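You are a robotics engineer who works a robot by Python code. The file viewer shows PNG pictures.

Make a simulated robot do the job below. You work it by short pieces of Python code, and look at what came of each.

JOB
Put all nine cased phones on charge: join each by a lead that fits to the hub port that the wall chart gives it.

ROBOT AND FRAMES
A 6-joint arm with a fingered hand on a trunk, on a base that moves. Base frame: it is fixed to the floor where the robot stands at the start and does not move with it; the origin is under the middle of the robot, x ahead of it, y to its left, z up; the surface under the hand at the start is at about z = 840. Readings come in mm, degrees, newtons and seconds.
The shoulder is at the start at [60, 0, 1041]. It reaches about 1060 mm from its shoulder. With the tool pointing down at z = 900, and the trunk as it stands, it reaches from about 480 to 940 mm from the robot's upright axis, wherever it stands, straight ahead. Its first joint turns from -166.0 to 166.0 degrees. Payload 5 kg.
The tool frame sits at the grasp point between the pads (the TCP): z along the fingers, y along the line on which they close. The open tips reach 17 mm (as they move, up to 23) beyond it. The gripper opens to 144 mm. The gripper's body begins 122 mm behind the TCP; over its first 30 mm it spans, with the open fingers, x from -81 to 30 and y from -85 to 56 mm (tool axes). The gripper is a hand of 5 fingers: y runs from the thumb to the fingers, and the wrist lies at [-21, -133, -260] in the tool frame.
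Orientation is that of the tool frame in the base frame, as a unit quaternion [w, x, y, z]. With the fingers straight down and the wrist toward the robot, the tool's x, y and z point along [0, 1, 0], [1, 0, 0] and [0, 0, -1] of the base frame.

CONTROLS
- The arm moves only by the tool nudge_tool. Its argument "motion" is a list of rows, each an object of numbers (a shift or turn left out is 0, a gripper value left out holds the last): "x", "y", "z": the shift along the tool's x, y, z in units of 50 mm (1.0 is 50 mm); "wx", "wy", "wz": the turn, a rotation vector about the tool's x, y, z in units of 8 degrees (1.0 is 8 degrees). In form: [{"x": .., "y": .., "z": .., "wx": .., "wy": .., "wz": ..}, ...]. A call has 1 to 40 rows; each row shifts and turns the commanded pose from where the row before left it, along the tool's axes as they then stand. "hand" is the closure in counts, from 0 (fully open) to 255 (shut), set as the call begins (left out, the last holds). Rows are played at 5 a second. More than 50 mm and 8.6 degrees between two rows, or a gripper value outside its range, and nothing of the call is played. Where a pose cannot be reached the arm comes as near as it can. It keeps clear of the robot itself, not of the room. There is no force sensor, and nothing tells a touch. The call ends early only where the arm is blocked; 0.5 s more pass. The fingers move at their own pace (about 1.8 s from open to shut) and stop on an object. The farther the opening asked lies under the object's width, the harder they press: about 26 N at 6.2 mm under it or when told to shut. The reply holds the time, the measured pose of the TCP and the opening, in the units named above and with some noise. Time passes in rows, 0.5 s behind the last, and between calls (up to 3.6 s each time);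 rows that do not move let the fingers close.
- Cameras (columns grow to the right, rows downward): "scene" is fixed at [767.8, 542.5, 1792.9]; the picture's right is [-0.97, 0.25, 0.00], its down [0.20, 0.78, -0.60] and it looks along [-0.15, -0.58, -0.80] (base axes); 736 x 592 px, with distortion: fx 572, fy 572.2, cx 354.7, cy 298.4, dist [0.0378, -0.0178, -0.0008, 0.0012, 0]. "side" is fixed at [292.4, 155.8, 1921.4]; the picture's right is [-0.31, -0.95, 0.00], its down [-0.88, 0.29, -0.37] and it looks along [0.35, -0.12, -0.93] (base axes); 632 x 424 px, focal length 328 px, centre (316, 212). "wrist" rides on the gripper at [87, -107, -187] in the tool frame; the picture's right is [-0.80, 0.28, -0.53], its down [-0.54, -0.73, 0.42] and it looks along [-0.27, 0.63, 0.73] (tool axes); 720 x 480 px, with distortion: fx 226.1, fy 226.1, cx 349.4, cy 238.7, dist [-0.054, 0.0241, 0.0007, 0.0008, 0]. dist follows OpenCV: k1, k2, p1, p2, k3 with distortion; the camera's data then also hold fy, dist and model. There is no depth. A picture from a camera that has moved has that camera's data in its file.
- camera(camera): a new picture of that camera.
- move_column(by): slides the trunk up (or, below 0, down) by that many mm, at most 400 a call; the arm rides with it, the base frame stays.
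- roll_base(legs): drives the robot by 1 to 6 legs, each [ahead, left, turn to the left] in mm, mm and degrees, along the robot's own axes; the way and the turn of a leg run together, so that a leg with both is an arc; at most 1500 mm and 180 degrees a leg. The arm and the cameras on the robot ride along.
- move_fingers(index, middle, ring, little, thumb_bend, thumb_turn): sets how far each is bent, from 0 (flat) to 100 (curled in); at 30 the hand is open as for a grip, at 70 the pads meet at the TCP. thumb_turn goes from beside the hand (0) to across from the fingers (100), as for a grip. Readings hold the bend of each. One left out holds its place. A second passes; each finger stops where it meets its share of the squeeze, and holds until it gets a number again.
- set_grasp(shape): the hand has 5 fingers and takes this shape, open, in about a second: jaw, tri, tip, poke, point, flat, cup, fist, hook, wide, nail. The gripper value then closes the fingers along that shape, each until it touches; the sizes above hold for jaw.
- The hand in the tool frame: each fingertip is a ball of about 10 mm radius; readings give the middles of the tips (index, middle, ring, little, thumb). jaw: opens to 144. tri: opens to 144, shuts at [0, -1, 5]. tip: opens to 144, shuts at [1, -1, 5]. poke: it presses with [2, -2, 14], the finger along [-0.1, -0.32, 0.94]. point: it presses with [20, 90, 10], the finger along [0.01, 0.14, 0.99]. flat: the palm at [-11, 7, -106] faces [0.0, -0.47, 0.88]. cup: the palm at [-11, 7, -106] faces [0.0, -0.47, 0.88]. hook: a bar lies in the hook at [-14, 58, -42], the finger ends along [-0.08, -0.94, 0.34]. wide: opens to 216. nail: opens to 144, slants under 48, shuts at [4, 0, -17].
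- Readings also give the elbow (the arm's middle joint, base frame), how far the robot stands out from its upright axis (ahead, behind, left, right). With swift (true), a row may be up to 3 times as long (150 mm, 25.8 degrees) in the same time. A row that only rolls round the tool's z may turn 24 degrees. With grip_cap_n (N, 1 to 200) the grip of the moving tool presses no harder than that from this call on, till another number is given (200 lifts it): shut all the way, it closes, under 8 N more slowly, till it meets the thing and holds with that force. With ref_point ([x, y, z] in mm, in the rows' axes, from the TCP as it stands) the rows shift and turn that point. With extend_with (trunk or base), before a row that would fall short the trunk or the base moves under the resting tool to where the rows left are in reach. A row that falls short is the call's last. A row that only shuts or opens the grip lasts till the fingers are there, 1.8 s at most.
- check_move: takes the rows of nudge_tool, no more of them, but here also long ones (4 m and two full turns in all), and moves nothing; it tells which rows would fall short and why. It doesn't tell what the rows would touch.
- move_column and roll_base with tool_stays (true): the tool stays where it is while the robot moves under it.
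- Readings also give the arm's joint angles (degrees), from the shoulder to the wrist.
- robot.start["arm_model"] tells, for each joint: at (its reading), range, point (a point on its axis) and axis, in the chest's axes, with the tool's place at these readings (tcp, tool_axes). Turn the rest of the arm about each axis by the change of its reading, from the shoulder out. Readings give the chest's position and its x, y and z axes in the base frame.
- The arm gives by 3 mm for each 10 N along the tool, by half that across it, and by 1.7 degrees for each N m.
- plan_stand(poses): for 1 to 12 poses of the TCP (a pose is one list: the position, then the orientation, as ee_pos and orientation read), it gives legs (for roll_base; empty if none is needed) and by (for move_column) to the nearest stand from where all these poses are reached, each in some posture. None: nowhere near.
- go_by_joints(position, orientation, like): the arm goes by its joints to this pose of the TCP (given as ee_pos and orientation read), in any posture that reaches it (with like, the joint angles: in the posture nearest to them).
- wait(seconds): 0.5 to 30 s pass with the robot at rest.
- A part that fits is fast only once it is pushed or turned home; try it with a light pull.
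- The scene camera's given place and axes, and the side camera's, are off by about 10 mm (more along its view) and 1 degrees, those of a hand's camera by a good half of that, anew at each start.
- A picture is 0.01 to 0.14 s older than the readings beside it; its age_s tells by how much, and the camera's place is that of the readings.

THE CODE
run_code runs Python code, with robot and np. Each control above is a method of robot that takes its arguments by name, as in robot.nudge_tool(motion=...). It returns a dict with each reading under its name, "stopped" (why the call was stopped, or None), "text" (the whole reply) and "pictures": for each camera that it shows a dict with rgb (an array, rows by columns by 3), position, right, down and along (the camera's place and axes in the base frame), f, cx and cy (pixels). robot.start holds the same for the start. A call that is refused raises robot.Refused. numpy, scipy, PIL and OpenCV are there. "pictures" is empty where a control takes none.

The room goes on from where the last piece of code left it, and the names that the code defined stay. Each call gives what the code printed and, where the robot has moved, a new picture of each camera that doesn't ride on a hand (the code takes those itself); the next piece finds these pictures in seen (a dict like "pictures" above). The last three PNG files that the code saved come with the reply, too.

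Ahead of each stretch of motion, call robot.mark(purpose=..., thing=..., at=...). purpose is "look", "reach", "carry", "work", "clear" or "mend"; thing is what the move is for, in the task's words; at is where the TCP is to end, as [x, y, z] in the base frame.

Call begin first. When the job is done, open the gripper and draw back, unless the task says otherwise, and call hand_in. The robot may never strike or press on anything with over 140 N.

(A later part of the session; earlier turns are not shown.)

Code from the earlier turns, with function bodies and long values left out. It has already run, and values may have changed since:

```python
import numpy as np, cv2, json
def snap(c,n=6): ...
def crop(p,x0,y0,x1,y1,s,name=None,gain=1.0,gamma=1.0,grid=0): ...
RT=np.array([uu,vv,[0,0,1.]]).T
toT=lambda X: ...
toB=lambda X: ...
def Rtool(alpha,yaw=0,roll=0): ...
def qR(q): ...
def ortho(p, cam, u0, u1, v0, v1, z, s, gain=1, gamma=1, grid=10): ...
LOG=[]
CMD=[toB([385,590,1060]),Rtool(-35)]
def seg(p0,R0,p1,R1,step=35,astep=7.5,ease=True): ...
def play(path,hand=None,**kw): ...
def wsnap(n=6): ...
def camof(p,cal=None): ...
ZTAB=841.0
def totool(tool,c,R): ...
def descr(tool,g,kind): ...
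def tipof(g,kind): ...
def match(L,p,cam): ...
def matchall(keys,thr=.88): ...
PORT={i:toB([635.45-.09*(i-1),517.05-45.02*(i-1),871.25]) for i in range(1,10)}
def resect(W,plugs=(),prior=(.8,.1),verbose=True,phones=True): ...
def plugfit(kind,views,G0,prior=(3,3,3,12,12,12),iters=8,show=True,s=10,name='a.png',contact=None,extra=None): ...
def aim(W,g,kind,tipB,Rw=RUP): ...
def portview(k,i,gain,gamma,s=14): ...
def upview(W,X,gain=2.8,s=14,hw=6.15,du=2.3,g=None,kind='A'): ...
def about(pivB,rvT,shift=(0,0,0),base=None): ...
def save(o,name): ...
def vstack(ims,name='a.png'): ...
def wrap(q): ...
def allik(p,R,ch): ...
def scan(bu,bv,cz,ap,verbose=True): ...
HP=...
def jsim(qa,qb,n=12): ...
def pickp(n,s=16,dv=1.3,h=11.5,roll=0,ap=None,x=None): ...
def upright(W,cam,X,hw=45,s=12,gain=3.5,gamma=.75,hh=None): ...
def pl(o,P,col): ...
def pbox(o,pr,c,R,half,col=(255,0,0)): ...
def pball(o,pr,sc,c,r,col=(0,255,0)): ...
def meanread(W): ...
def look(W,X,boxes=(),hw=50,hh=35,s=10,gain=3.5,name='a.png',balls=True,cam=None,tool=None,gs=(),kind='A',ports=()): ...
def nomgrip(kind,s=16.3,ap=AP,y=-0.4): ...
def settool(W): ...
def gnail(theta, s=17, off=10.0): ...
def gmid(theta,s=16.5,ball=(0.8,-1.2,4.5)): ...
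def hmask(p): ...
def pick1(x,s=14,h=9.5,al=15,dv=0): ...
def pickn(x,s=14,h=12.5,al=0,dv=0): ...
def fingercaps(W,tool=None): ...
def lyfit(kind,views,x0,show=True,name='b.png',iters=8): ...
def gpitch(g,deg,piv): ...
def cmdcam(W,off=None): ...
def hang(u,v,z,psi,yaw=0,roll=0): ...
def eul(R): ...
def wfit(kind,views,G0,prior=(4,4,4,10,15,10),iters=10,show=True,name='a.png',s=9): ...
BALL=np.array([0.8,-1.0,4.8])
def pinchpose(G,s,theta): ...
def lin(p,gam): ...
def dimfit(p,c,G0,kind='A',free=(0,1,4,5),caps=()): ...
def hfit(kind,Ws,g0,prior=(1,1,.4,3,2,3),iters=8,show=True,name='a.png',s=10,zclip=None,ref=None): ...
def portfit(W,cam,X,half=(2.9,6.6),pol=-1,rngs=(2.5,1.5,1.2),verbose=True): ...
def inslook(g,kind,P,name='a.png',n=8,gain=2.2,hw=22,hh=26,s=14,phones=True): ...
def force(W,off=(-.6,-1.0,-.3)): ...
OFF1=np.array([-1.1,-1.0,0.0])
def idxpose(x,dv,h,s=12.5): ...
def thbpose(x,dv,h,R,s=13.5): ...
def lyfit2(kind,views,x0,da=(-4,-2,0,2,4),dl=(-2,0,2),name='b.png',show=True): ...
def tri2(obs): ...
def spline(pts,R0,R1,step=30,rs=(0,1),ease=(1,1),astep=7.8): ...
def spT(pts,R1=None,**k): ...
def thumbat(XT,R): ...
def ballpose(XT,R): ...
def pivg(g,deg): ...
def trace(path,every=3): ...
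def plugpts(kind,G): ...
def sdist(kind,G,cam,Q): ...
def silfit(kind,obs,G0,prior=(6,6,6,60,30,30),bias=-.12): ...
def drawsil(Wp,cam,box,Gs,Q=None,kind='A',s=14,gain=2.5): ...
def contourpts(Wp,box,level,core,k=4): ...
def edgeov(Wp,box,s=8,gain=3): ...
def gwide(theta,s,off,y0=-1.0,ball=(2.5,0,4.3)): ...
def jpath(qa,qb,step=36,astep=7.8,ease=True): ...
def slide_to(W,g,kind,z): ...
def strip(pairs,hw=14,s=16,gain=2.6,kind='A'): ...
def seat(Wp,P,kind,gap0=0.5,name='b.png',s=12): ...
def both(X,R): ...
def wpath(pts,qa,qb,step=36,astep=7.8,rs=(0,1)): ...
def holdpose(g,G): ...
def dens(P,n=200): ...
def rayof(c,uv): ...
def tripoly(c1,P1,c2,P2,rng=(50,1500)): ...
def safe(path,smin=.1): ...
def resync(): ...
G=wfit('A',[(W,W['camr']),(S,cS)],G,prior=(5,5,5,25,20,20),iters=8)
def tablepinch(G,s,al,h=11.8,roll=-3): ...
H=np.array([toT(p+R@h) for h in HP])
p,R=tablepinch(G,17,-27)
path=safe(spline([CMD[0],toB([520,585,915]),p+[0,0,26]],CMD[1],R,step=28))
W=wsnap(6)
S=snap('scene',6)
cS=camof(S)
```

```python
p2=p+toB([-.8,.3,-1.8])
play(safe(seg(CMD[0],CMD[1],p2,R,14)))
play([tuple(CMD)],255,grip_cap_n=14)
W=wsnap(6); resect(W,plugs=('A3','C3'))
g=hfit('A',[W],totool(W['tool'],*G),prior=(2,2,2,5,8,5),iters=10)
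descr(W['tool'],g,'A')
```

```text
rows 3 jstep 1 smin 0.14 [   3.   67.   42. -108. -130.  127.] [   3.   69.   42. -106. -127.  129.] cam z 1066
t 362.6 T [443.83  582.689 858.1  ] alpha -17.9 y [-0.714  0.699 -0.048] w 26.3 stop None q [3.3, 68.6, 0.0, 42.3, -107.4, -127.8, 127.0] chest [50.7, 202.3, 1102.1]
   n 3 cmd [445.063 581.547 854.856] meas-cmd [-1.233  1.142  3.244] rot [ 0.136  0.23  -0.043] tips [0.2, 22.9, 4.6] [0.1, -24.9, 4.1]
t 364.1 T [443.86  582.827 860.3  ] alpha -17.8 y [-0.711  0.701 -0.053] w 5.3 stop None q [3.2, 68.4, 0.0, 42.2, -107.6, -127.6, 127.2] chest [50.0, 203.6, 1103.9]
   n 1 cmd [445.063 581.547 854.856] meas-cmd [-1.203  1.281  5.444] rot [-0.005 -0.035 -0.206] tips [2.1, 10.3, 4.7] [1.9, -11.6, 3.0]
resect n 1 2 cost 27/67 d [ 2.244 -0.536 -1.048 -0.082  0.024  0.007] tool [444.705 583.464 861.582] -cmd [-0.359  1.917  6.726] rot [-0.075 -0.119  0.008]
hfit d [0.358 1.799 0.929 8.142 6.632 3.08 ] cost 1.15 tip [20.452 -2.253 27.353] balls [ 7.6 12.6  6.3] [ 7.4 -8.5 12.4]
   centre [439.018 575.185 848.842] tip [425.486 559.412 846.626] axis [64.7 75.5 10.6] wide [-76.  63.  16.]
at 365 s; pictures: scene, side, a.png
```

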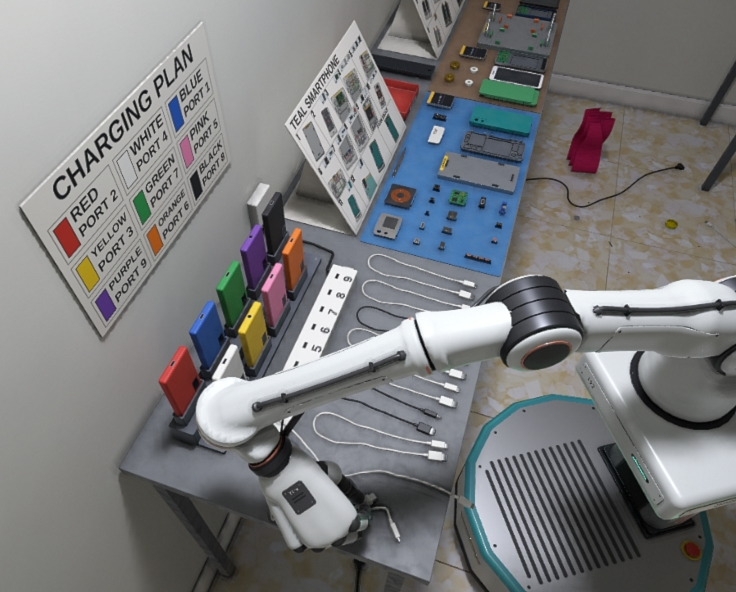

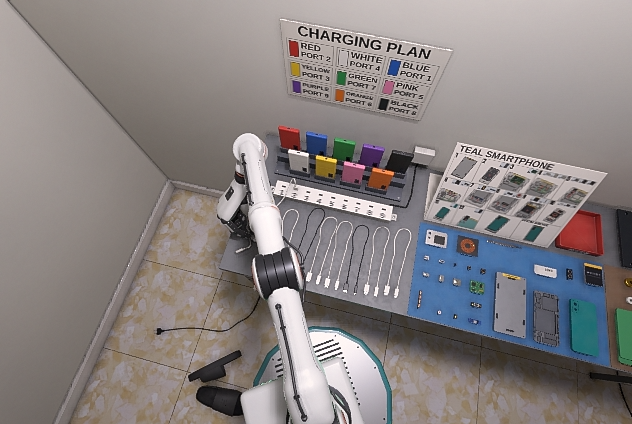

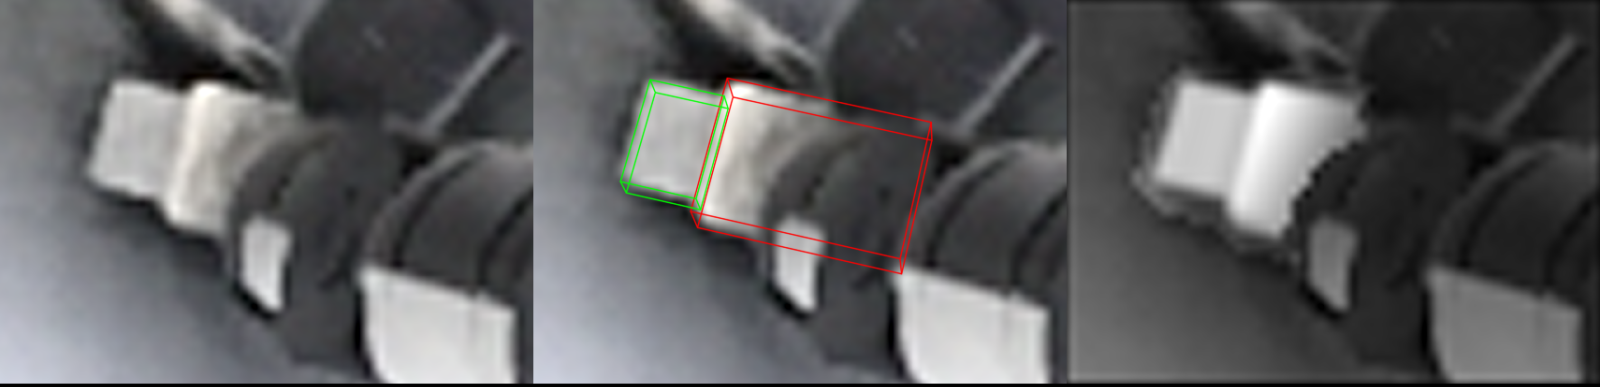

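```python
for l in LOG:
    if 'ee_pos' not in l: continue
    R_=RT.T@qR(l['orientation']); T_=toT(l['ee_pos'])
    print('%.0f %s w%.1f (%.0f,%.0f,%.0f) a%.0f'%(l['t'],l.get('shape','')[:1],l['gripper_width'],*T_,np.degrees(np.arctan2(R_[0,2],-R_[2,2]))),end=' | ')
```

```text
2 j w143.6 (521,366,1199) a-0 | 3 t w140.0 (521,366,1199) a0 | 11 t w140.0 (385,591,1060) a-35 | 13 t w36.8 (382,611,901) a-35 | 14 t w18.6 (383,616,862) a-35 | 15 t w18.7 (383,613,857) a-35 | 17 t w19.9 (383,613,858) a-35 | 18 t w21.3 (383,622,858) a-35 | 19 t w27.6 (383,620,857) a-35 | 20 t w26.6 (381,615,872) a-35 | 21 n w135.0 (381,615,872) a-35 | 23 n w28.8 (381,615,871) a-35 | 24 n w28.5 (378,618,843) a-30 | 25 n w28.5 (376,619,838) a-30 | 27 n w7.7 (376,618,839) a-30 | 28 n w6.9 (376,619,861) a-30 | 33 n w5.5 (643,517,912) a62 | 34 n w5.6 (641,518,894) a61 | 35 n w6.0 (642,519,890) a61 | 36 n w6.1 (643,521,888) a61 | 36 n w5.7 (641,517,892) a61 | 38 n w5.9 (642,519,889) a61 | 39 n w5.5 (640,518,890) a61 | 40 n w5.6 (640,519,888) a61 | 40 n w4.9 (641,518,888) a59 | 41 n w5.0 (641,518,888) a59 | 42 n w5.0 (641,518,887) a59 | 43 n w4.3 (640,518,893) a59 | 46 n w4.5 (589,529,944) a5 | 50 n w0.0 (634,520,890) a64 | 51 n w0.0 (634,519,949) a64 | 53 n w0.0 (520,521,1044) a47 | 59 n w0.0 (381,548,955) a-38 | 60 t w136.5 (381,548,954) a-38 | 66 t w19.2 (356,544,868) a-53 | 68 t w17.8 (358,545,855) a-53 | 68 t w17.8 (358,545,854) a-53 | 69 t w11.0 (358,547,855) a-53 | 74 t w0.1 (626,471,914) a37 | 98 t w18.2 (359,554,856) a-52 | 100 t w12.2 (359,554,856) a-52 | 100 t w12.4 (360,554,854) a-52 | 101 t w12.0 (359,554,871) a-52 | 106 t w0.0 (626,473,907) a37 | 107 t w21.9 (590,479,1010) a30 | 108 t w21.9 (523,452,1009) a30 | 114 t w21.9 (387,463,935) a-0 | 116 t w26.4 (382,465,858) a14 | 117 t w3.4 (383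,466,859) a14 | 118 t w0.1 (383,464,867) a14 | 119 t w0.1 (384,465,889) a-0 | 120 n w131.1 (383,465,889) a-0 | 126 n w20.9 (387,466,849) a-0 | 128 n w12.4 (388,467,838) a0 | 129 n w5.8 (386,468,840) a0 | 130 n w1.1 (386,468,843) a-0 | 131 n w18.7 (386,468,843) a-0 | 132 n w18.8 (391,462,836) a-0 | 133 n w12.8 (391,462,836) a-0 | 134 n w10.9 (389,462,853) a-0 | 136 n w10.9 (297,547,834) a-0 | 139 n w27.9 (297,547,834) a-0 | 141 n w27.9 (303,546,882) a-20 | 142 t w131.2 (303,546,882) a-20 | 153 t w28.4 (292,546,836) a-9 | 154 t w19.6 (292,546,836) a-9 | 155 t w16.5 (282,545,830) a-8 | 157 t w31.9 (282,545,830) a-9 | 158 t w38.5 (300,547,870) a-20 | 160 t w27.5 (287,546,831) a-16 | 162 t w13.5 (287,546,832) a-16 | 163 t w13.6 (384,526,926) a-4 | 166 t w13.6 (633,473,908) a33 | 167 t w13.7 (633,473,901) a33 | 168 t w12.8 (633,471,899) a34 | 169 t w12.8 (633,472,898) a34 | 170 t w12.8 (634,474,897) a34 | 171 t w12.9 (636,473,895) a34 | 172 t w13.0 (634,473,891) a34 | 173 t w12.9 (633,472,893) a34 | 174 t w20.7 (633,472,894) a34 | 177 t w28.2 (363,486,903) a0 | 178 n w130.3 (362,486,904) a0 | 186 n w19.2 (368,468,845) a1 | 187 n w19.2 (364,489,844) a1 | 189 n w19.2 (362,510,837) a1 | 190 n w19.5 (365,507,836) a-0 | 191 n w6.0 (364,508,834) a0 | 192 n w5.3 (366,508,845) a0 | 194 n w5.0 (284,514,827) a-0 | 196 n w27.8 (284,514,827) a-0 | 198 n w20.0 (419,599,853) a-0 | 200 n w20.2 (421,602,834) a-0 | 201 n w9.1 (421,602,833) a-0 | 202 n w8.9 (422,601,852) a0 | 205 n w8.9 (590,627,1184) a22 | 207 n w8.9 (610,621,1260) a32 | 212 n w8.9 (326,624,1281) a20 | 218 n w8.1 (477,619,1211) a18 | 222 n w8.3 (616,577,1191) a22 | 228 n w7.0 (479,622,836) a0 | 230 n w26.0 (478,622,834) a0 | 232 n w26.4 (531,590,903) a-5 | 233 t w137.7 (531,590,903) a-5 | 239 t w27.1 (534,601,879) a-11 | 240 t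 w21.9 (531,603,876) a-10 | 242 t w21.8 (542,588,883) a-5 | 244 t w21.8 (536,585,859) a-3 | 246 t w5.2 (537,586,858) a-3 | 250 t w6.1 (282,581,851) a-4 | 255 t w6.2 (347,589,858) a-44 | 263 t w6.4 (336,578,1313) a2 | 270 t w5.5 (285,608,852) a-5 | 272 t w31.8 (283,609,851) a-5 | 274 t w31.8 (279,596,880) a-10 | 275 t w72.3 (279,596,880) a-10 | 278 t w24.5 (282,599,845) a24 | 279 t w20.3 (293,599,819) a24 | 281 t w7.0 (294,600,820) a24 | 282 t w5.0 (288,605,884) a15 | 289 t w3.7 (471,565,1194) a12 | 295 t w3.3 (636,518,910) a4 | 296 t w3.3 (636,518,900) a3 | 298 t w3.7 (636,518,896) a3 | 299 t w3.8 (635,519,898) a3 | 300 t w4.4 (635,521,896) a3 | 302 t w4.3 (637,521,887) a3 | 303 t w3.9 (635,519,890) a3 | 304 t w15.0 (636,519,889) a3 | 305 t w25.3 (622,576,949) a3 | 309 t w25.0 (498,527,890) a-24 | 310 t w18.0 (485,532,859) a-22 | 311 t w19.7 (484,535,858) a-24 | 313 t w2.1 (484,535,858) a-24 | 314 t w0.9 (484,535,858) a-24 | 315 t w2.2 (483,531,884) a-14 | 318 t w1.1 (287,576,845) a-20 | 319 t w1.8 (287,576,845) a-20 | 325 t w0.1 (767,431,1072) a43 | 327 t w31.5 (645,466,980) a45 | 328 t w31.5 (674,464,952) a45 | 330 t w0.0 (673,464,952) a45 | 332 t w0.0 (656,483,1149) a37 | 336 t w0.0 (612,515,1323) a33 | 345 t w0.0 (386,607,1214) a7 | 352 t w0.0 (586,609,893) a6 | 352 t w0.0 (587,608,891) a6 | 356 t w0.0 (595,601,872) a8 | 357 t w0.0 (595,590,864) a10 | 360 t w23.5 (580,588,914) a10 | 362 t w26.4 (447,581,883) a-18 | 363 t w26.3 (444,583,858) a-18 | 364 t w5.3 (444,583,860) a-18 |
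at 365 s; pictures: none, as the robot has not moved
```

```python
robot.mark(purpose='carry',thing="lead 1's hub plug, to port 1",at=(PORT[1]+[0,0,40]).tolist())
path=safe(spT([(447,579,872),(468,553,915),(520,524,945)],Rtool(-6,18,0),step=20)); play(path,grip_cap_n=12)
W=wsnap(6); resect(W,plugs=('A3','C3')); S=snap('scene',6); cS=camof(S)
g1=hfit('A',[W],g,prior=(2,2,2,8,8,8),iters=8,name='b.png')
Gw=wfit('A',[(W,W['camr']),(S,cS)],(W['tool'][0]+W['tool'][1]@g1[0],W['tool'][1]@g1[1]),prior=(4,4,4,10,10,10),iters=10)
g2=totool(W['tool'],*Gw); print(tipof(g1,'A'),tipof(g2,'A'))
```

```text
rows 9 jstep 6 smin 0.16 [   4.   42.   45. -116. -125.  103.] [  17.   66.   74. -109.  -90.  125.] cam z 1076
t 366.9 T [520.16  524.869 944.3  ] alpha -5.8 y [-0.311  0.95   0.003] w 0.0 stop None q [16.6, 41.4, 0.0, 74.1, -115.0, -90.2, 103.1] chest [49.9, 202.5, 1104.4]
   n 9 cmd [520. 524. 945.] meas-cmd [ 0.16   0.869 -0.7  ] rot [0.128 0.076 0.147] tips [1.6, 5.9, 6.0] [-0.5, -9.0, 4.0]
resect n 9 4 cost 40/118 d [ 0.375 -0.598  1.24  -0.147 -0.019  0.156] tool [519.424 523.597 945.225] -cmd [-0.576 -0.403  0.225] rot [0.11  0.099 0.065]
hfit d [-0.208 -1.956 -0.258 -1.965 -1.716  3.051] cost 1.26 tip [19.619 -5.07  28.628] balls [7.9 9.4 6.3] [ 9.2 -5.4  9.5]
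wfit A c [519.127 518.4   922.22 ] psi,yaw,roll [ 9.035 17.379 -4.616] cost 3.86 sd [0.087 0.079 0.098 0.59  0.516 0.255]
[19.619 -5.07  28.628] [19.633 -4.663 28.509]
at 367 s; pictures: scene, side, b.png, a.png
```

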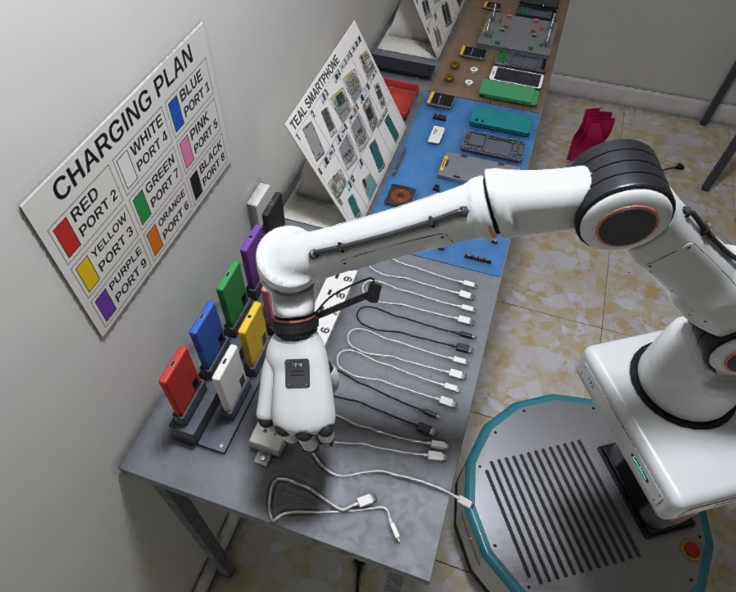

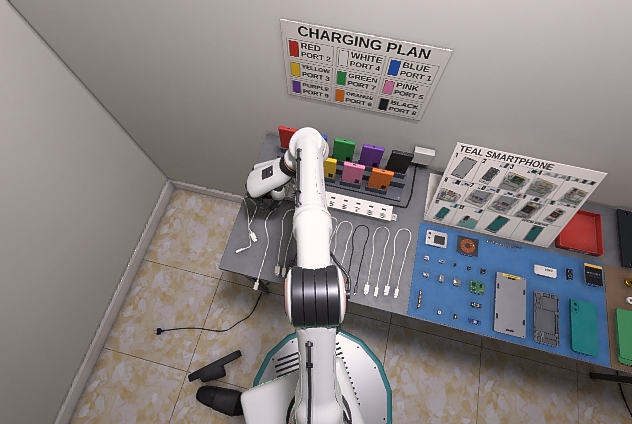

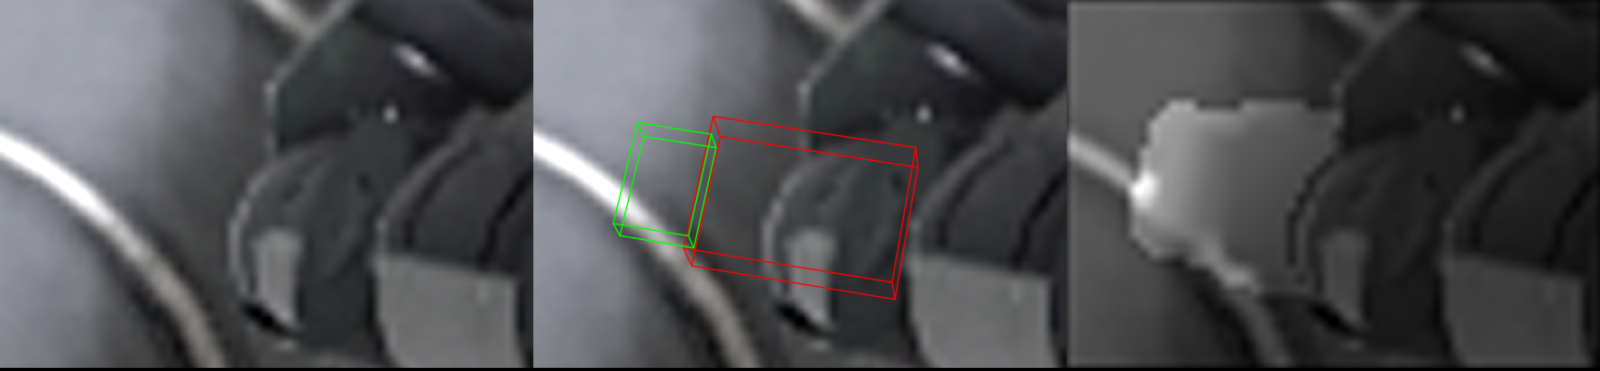

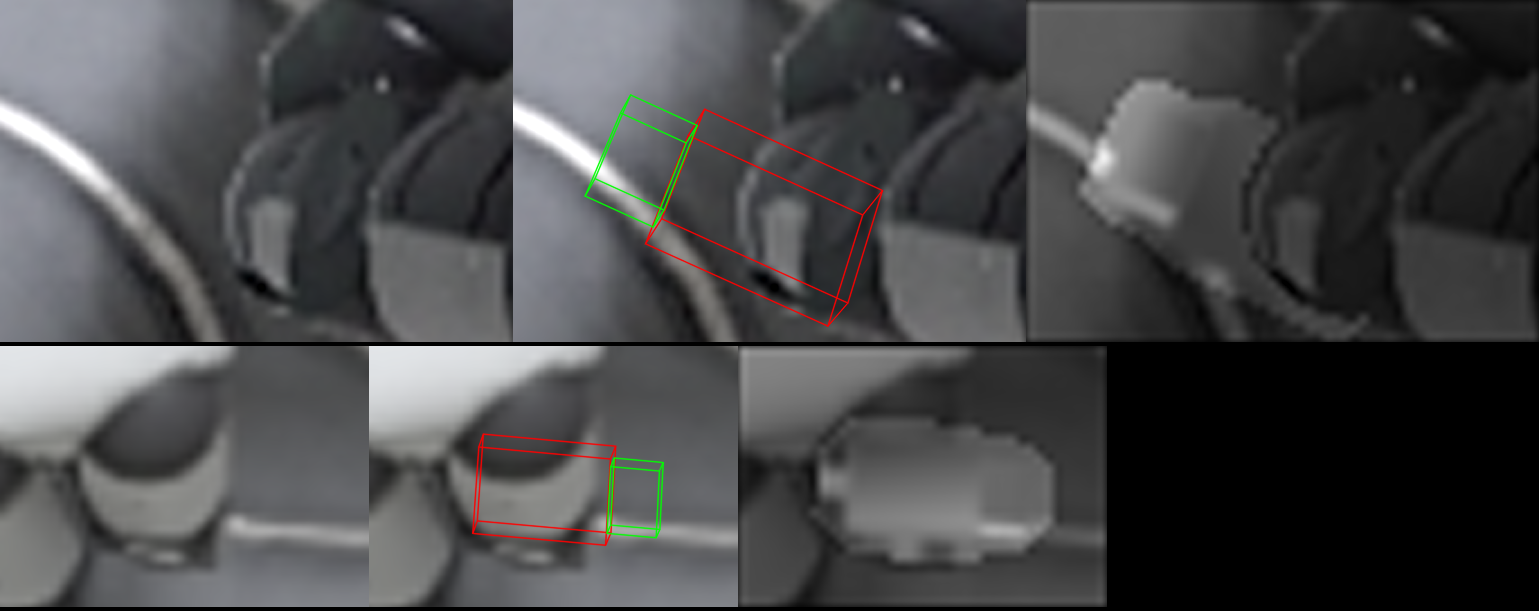

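```python
G=wfit('A',[(W,W['camr']),(S,cS)],G,prior=(5,5,5,25,20,20),iters=10)
save(ortho(S,camof(S),270,700,400,680,843,3,gain=1.3,grid=20),'b.png')
crop(W,100,60,400,360,3.5,'c.png',gain=2.,gamma=.8,grid=20);
```

```text
wfit A c [438.635 571.589 846.928] psi,yaw,roll [ 8.671 41.389  2.022] cost 2.19 sd [0.026 0.025 0.034 0.3   0.189 0.097]
at 367 s; pictures: a.png, b.png, c.png
```

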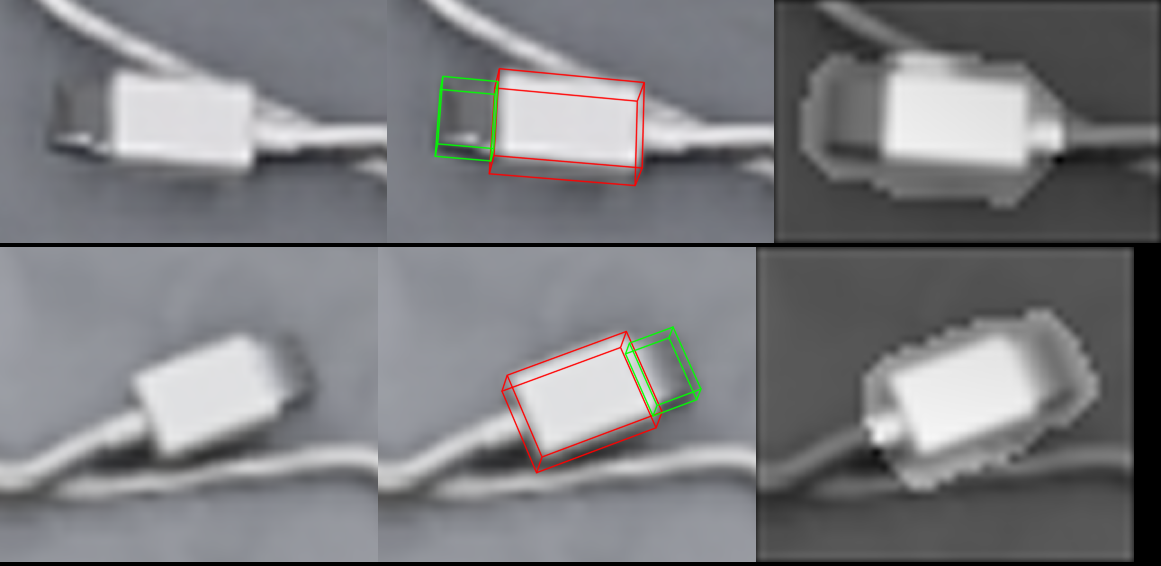

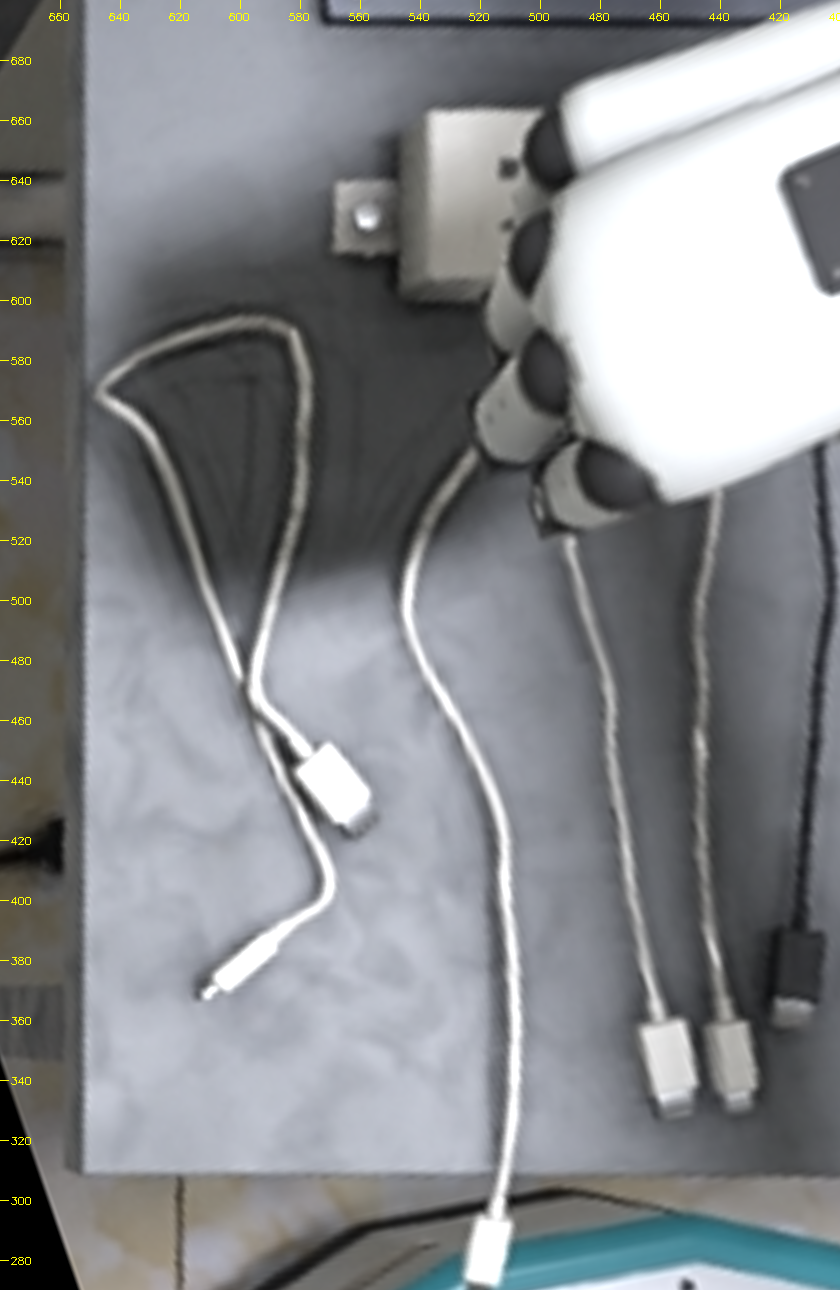

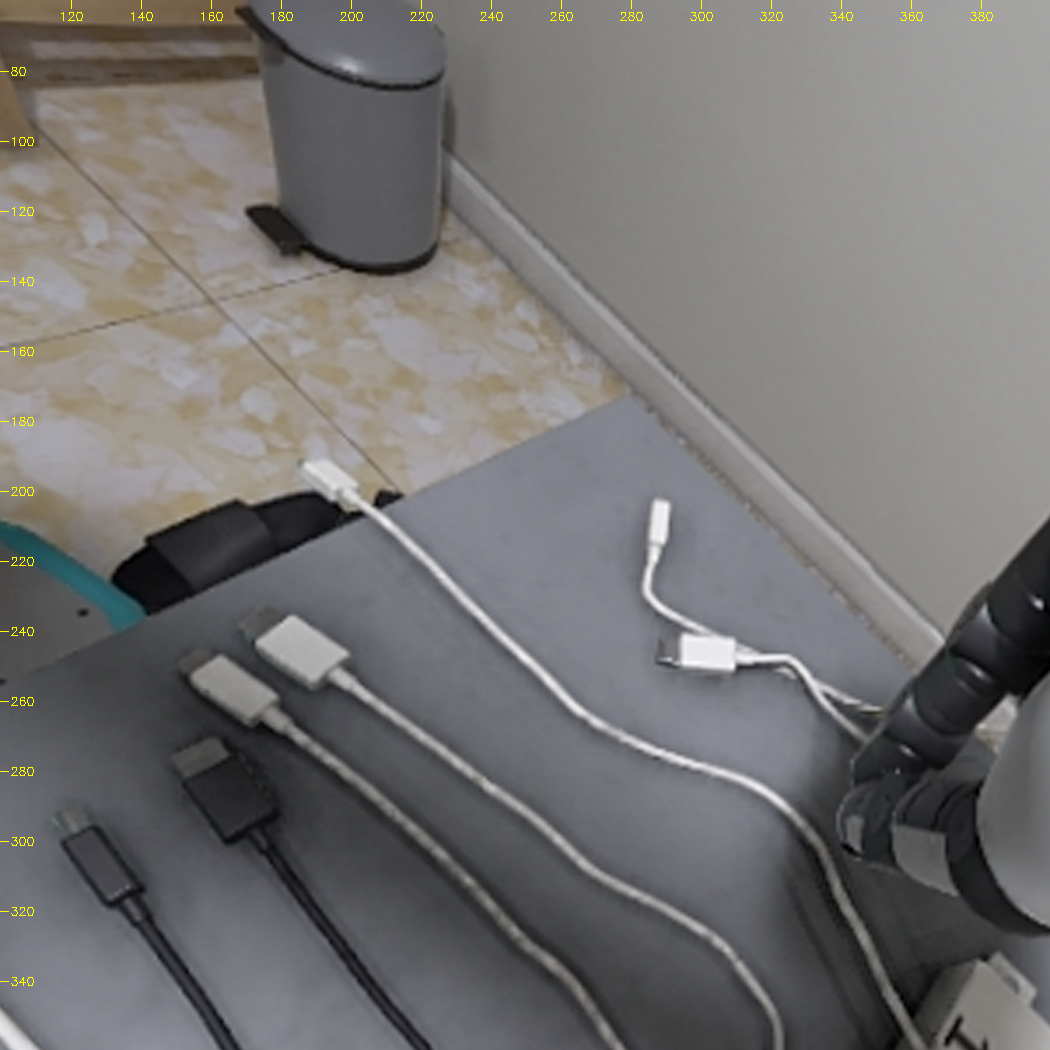

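```python
MID=np.array([.5,-1.5,5.])
def midpose(u,v,h,R): return toB([u,v,ZTAB+h])-R@MID-toB(OFF1),R
R0=Rtool(-8,41,-5); p0,_=midpose(439.3,572.2,17.0,R0)
robot.mark(purpose='reach',thing="lead 1's hub plug, to slide it to the table edge",at=p0.tolist())
path=safe(spline([CMD[0],toB([465,562,905]),p0+[0,0,14],p0],CMD[1],R0,step=24,rs=(0,.8))); play(path)
W=wsnap(4); resect(W,plugs=('A3','C3'))
look(W,G[0],hw=50,hh=35,s=8,gain=2.5,name='b.png',gs=[totool(W['tool'],*G)],tool=W['tool']);
```

```text
rows 8 jstep 2 smin 0.30 [   5.   42.   74. -123.  -92.   93.] [  16.   46.   77. -116.  -89.  102.] cam z 1069
t 368.9 T [439.433 575.677 865.3  ] alpha -2.9 y [-0.652  0.753 -0.088] w 0.0 stop None q [5.2, 45.8, 0.0, 77.4, -123.4, -88.7, 92.7] chest [49.7, 202.9, 1104.5]
   n 8 cmd [440.039 575.43  862.732] meas-cmd [-0.606  0.247  2.568] rot [-0.176  0.086 -0.167] tips [1.6, 5.9, 6.0] [-0.5, -9.0, 4.0]
resect n 4 2 cost 20/80 d [ 0.755 -1.28  -0.981 -0.061  0.105  0.013] tool [438.689 574.162 865.642] -cmd [-1.35  -1.269  2.91 ] rot [-0.12  -0.014 -0.051]
at 369 s; pictures: scene, side, b.png
```

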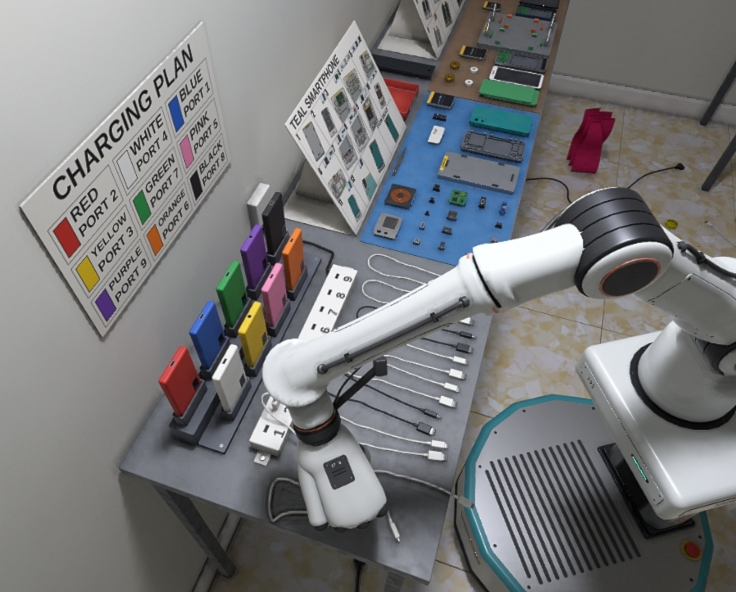

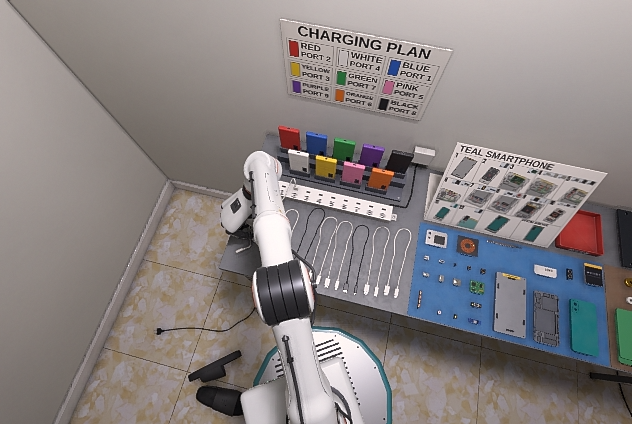

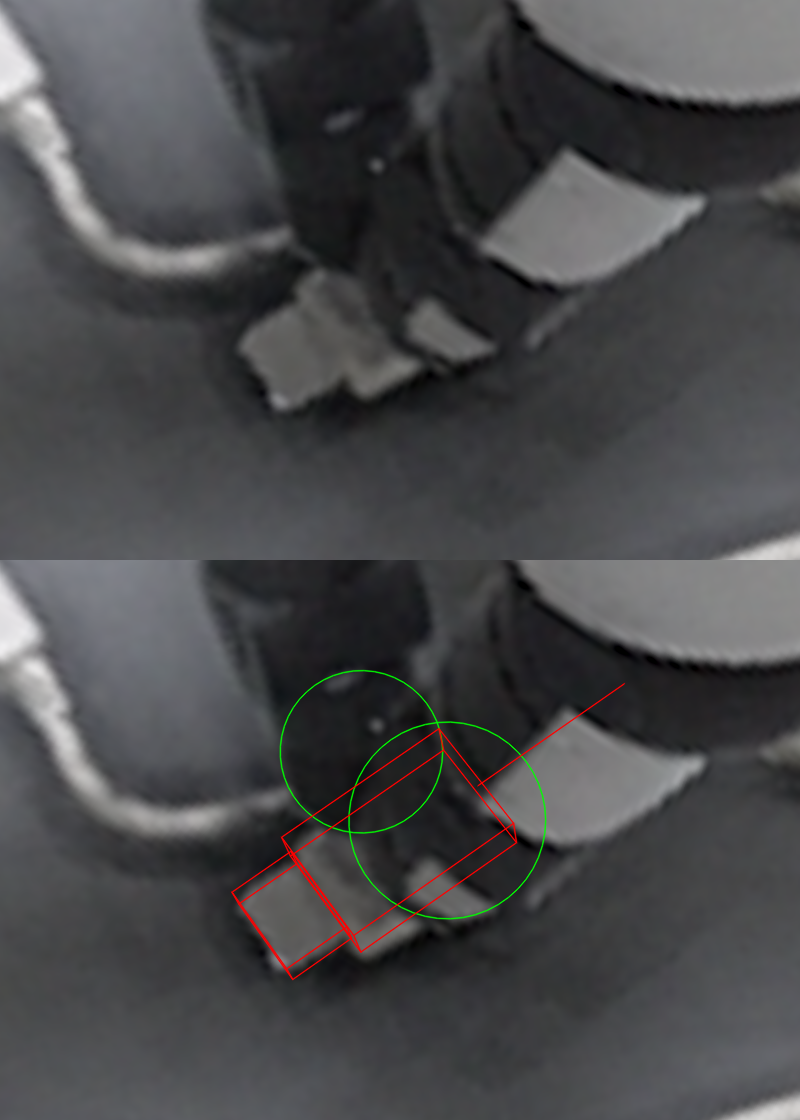

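```python
def slidepath(pts,yaws,h,al=-8,roll=-5,step=16):
    from scipy.interpolate import CubicSpline
    P=np.c_[np.array(pts,float),yaws]; d=np.r_[0,np.cumsum(np.linalg.norm(np.diff(P[:,:2],axis=0),axis=1))]
    cs_=CubicSpline(d,P,bc_type='natural') if len(P)>2 else (lambda s:P[0]+(P[1]-P[0])*s/d[-1])
    n=int(np.ceil(d[-1]/step*1.15)); t=np.arange(1,n+1)/n; t=.7*t+.3*(3*t*t-2*t**3)
    return [midpose(*cs_(s*d[-1])[:2],h,Rtool(al,cs_(s*d[-1])[2],roll)) for s in t]
robot.mark(purpose='carry',thing="lead 1's hub plug, slid to the table edge for a proper pinch",at=toB([335,550,864]).tolist())
path=safe(slidepath([(439.3,572.2),(416,554),(385,547),(335,549)],[41,30,17,8],17.6)); play(path)
W=wsnap(4); resect(W,plugs=('A3','C3')); S=snap('scene',4); D=snap('side',4)
crop(W,150,100,450,400,3.5,'c.png',gain=2.2,gamma=.8,grid=20)
save(np.hstack([ortho(S,camof(S),240,700,480,680,843,2.5,gain=1.3,grid=20),ortho(D,camof(D),240,700,480,680,843,2.5,gain=1.3,grid=20)]),'b.png')
```

```text
rows 9 jstep 6 smin 0.32 [   6.   24.   81. -123.  -85.   92.] [   8.   44.  114. -118.  -55.   93.] cam z 1069
t 371.1 T [337.161 551.701 862.5  ] alpha -7.3 y [-0.138  0.986 -0.09 ] w 0.0 stop None q [5.4, 24.0, 0.0, 114.5, -118.7, -55.3, 92.8] chest [49.0, 203.7, 1103.9]
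   n 9 cmd [337.012 552.067 863.332] meas-cmd [ 0.149 -0.366 -0.832] rot [-0.192  0.002 -0.032] tips [1.6, 5.9, 6.0] [-0.5, -9.0, 4.0]
resect n 18 2 cost 49/130 d [-0.947 -6.542 -6.469 -0.305  0.124  0.014] tool [332.922 551.288 871.396] -cmd [-4.091 -0.779  8.064] rot [-0.487 -0.266 -0.106]
at 371 s; pictures: scene, side, c.png, b.png
```

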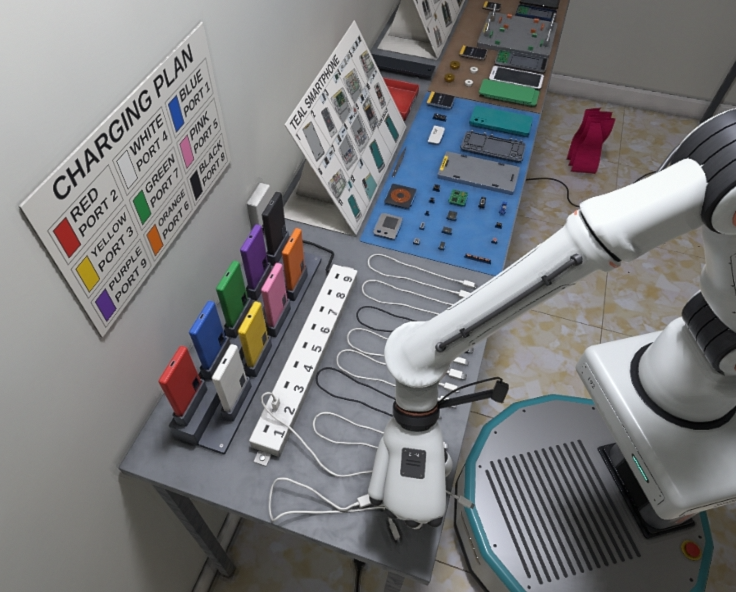

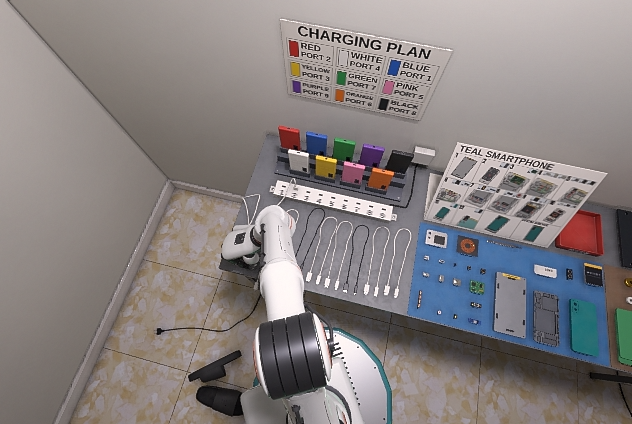

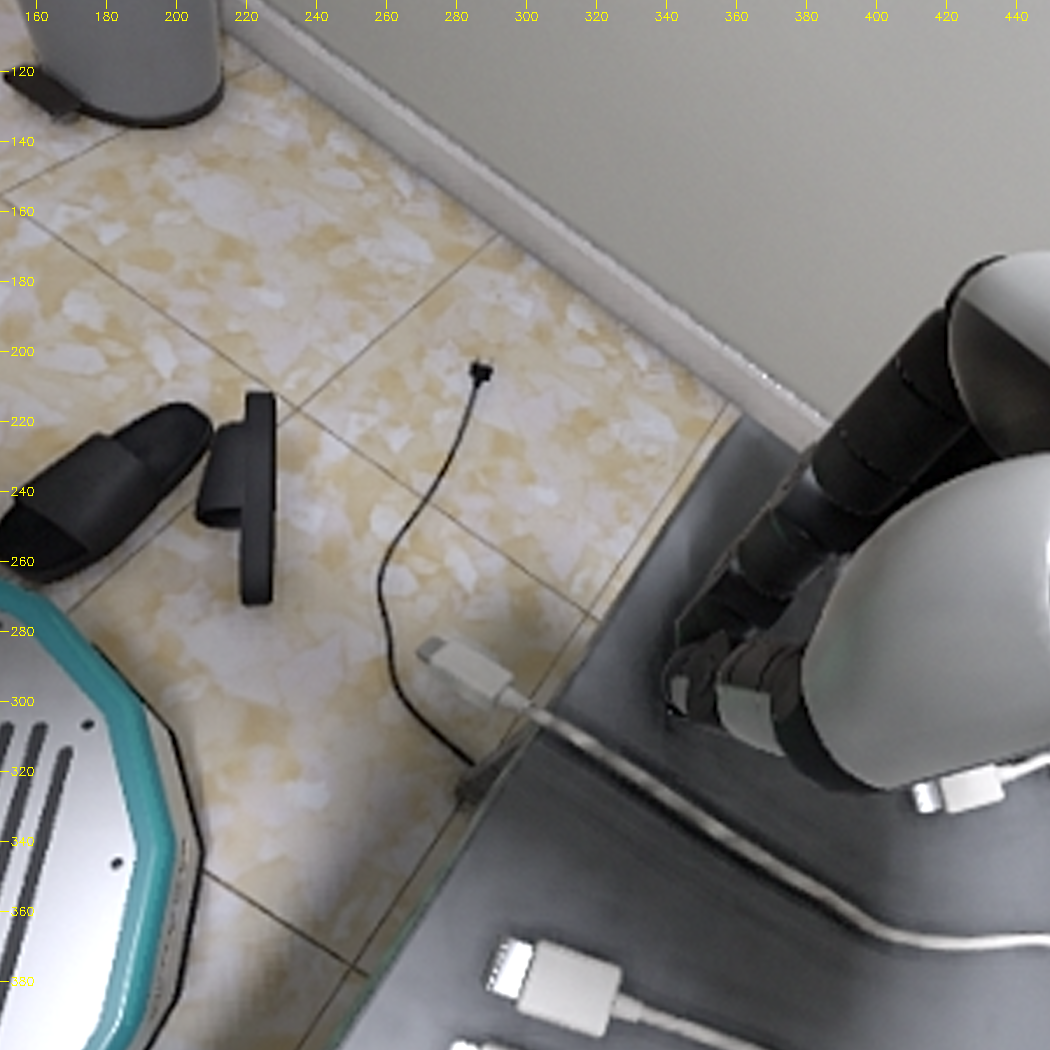

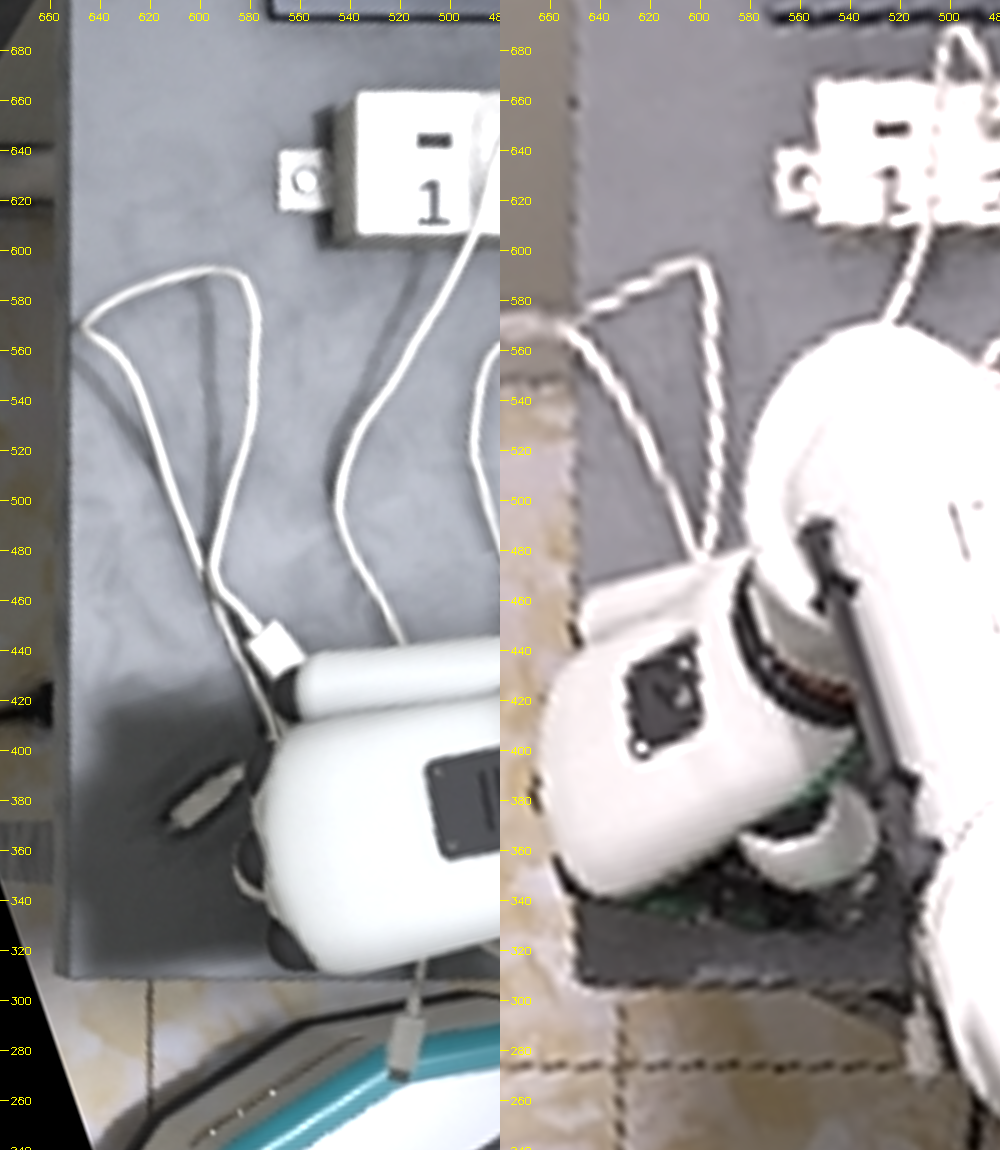

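```python
R0=Rtool(-8,41,0); MID=np.array([.5,-1.,4.8])
p0,_=midpose(458.6,589.3,14.6,R0)
robot.mark(purpose='mend',thing="lead 1's hub plug, to push it to the table edge from behind",at=p0.tolist())
path=safe(spline([CMD[0],toB([365,556,886]),toB([435,580,893]),p0+[0,0,20]],CMD[1],R0,step=30,rs=(0,1))); play(path,245)
W=wsnap(5); resect(W,plugs=('A3','C3')); S=snap('scene',4); cS=camof(S)
G1=wfit('A',[(W,W['camr'])],G,prior=(2,2,.5,3,5,3),iters=8)
look(W,G[0],hw=50,hh=35,s=8,gain=2.5,name='b.png',gs=[totool(W['tool'],*G)],tool=W['tool']);
```

```text
rows 7 jstep 9 smin 0.27 [   6.   25.   67. -120.  -98.   93.] [   7.   51.  111. -116.  -59.   96.] cam z 1078
t 373.0 T [458.595 593.189 880.6  ] alpha -6.3 y [-0.658  0.753  0.004] w 6.0 stop None q [6.6, 50.8, 0.0, 67.8, -116.0, -98.2, 96.4] chest [51.0, 202.5, 1103.9]
   n 7 cmd [459.922 591.818 880.284] meas-cmd [-1.327  1.371  0.316] rot [0.088 0.27  0.149] tips [1.0, 12.5, 6.2] [0.2, -13.8, 4.1]
resect n 1 2 cost 45/83 d [ 2.76  -1.588 -4.267 -0.008 -0.055 -0.039] tool [460.833 591.433 884.626] -cmd [ 0.911 -0.385  4.342] rot [-0.083  0.224  0.238]
wfit A c [439.926 571.631 849.938] psi,yaw,roll [ 7.333 41.778  1.431] cost 1.72 sd [0.034 0.079 0.168 0.387 0.537 0.248]
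at 373 s; pictures: scene, side, a.png, b.png
```

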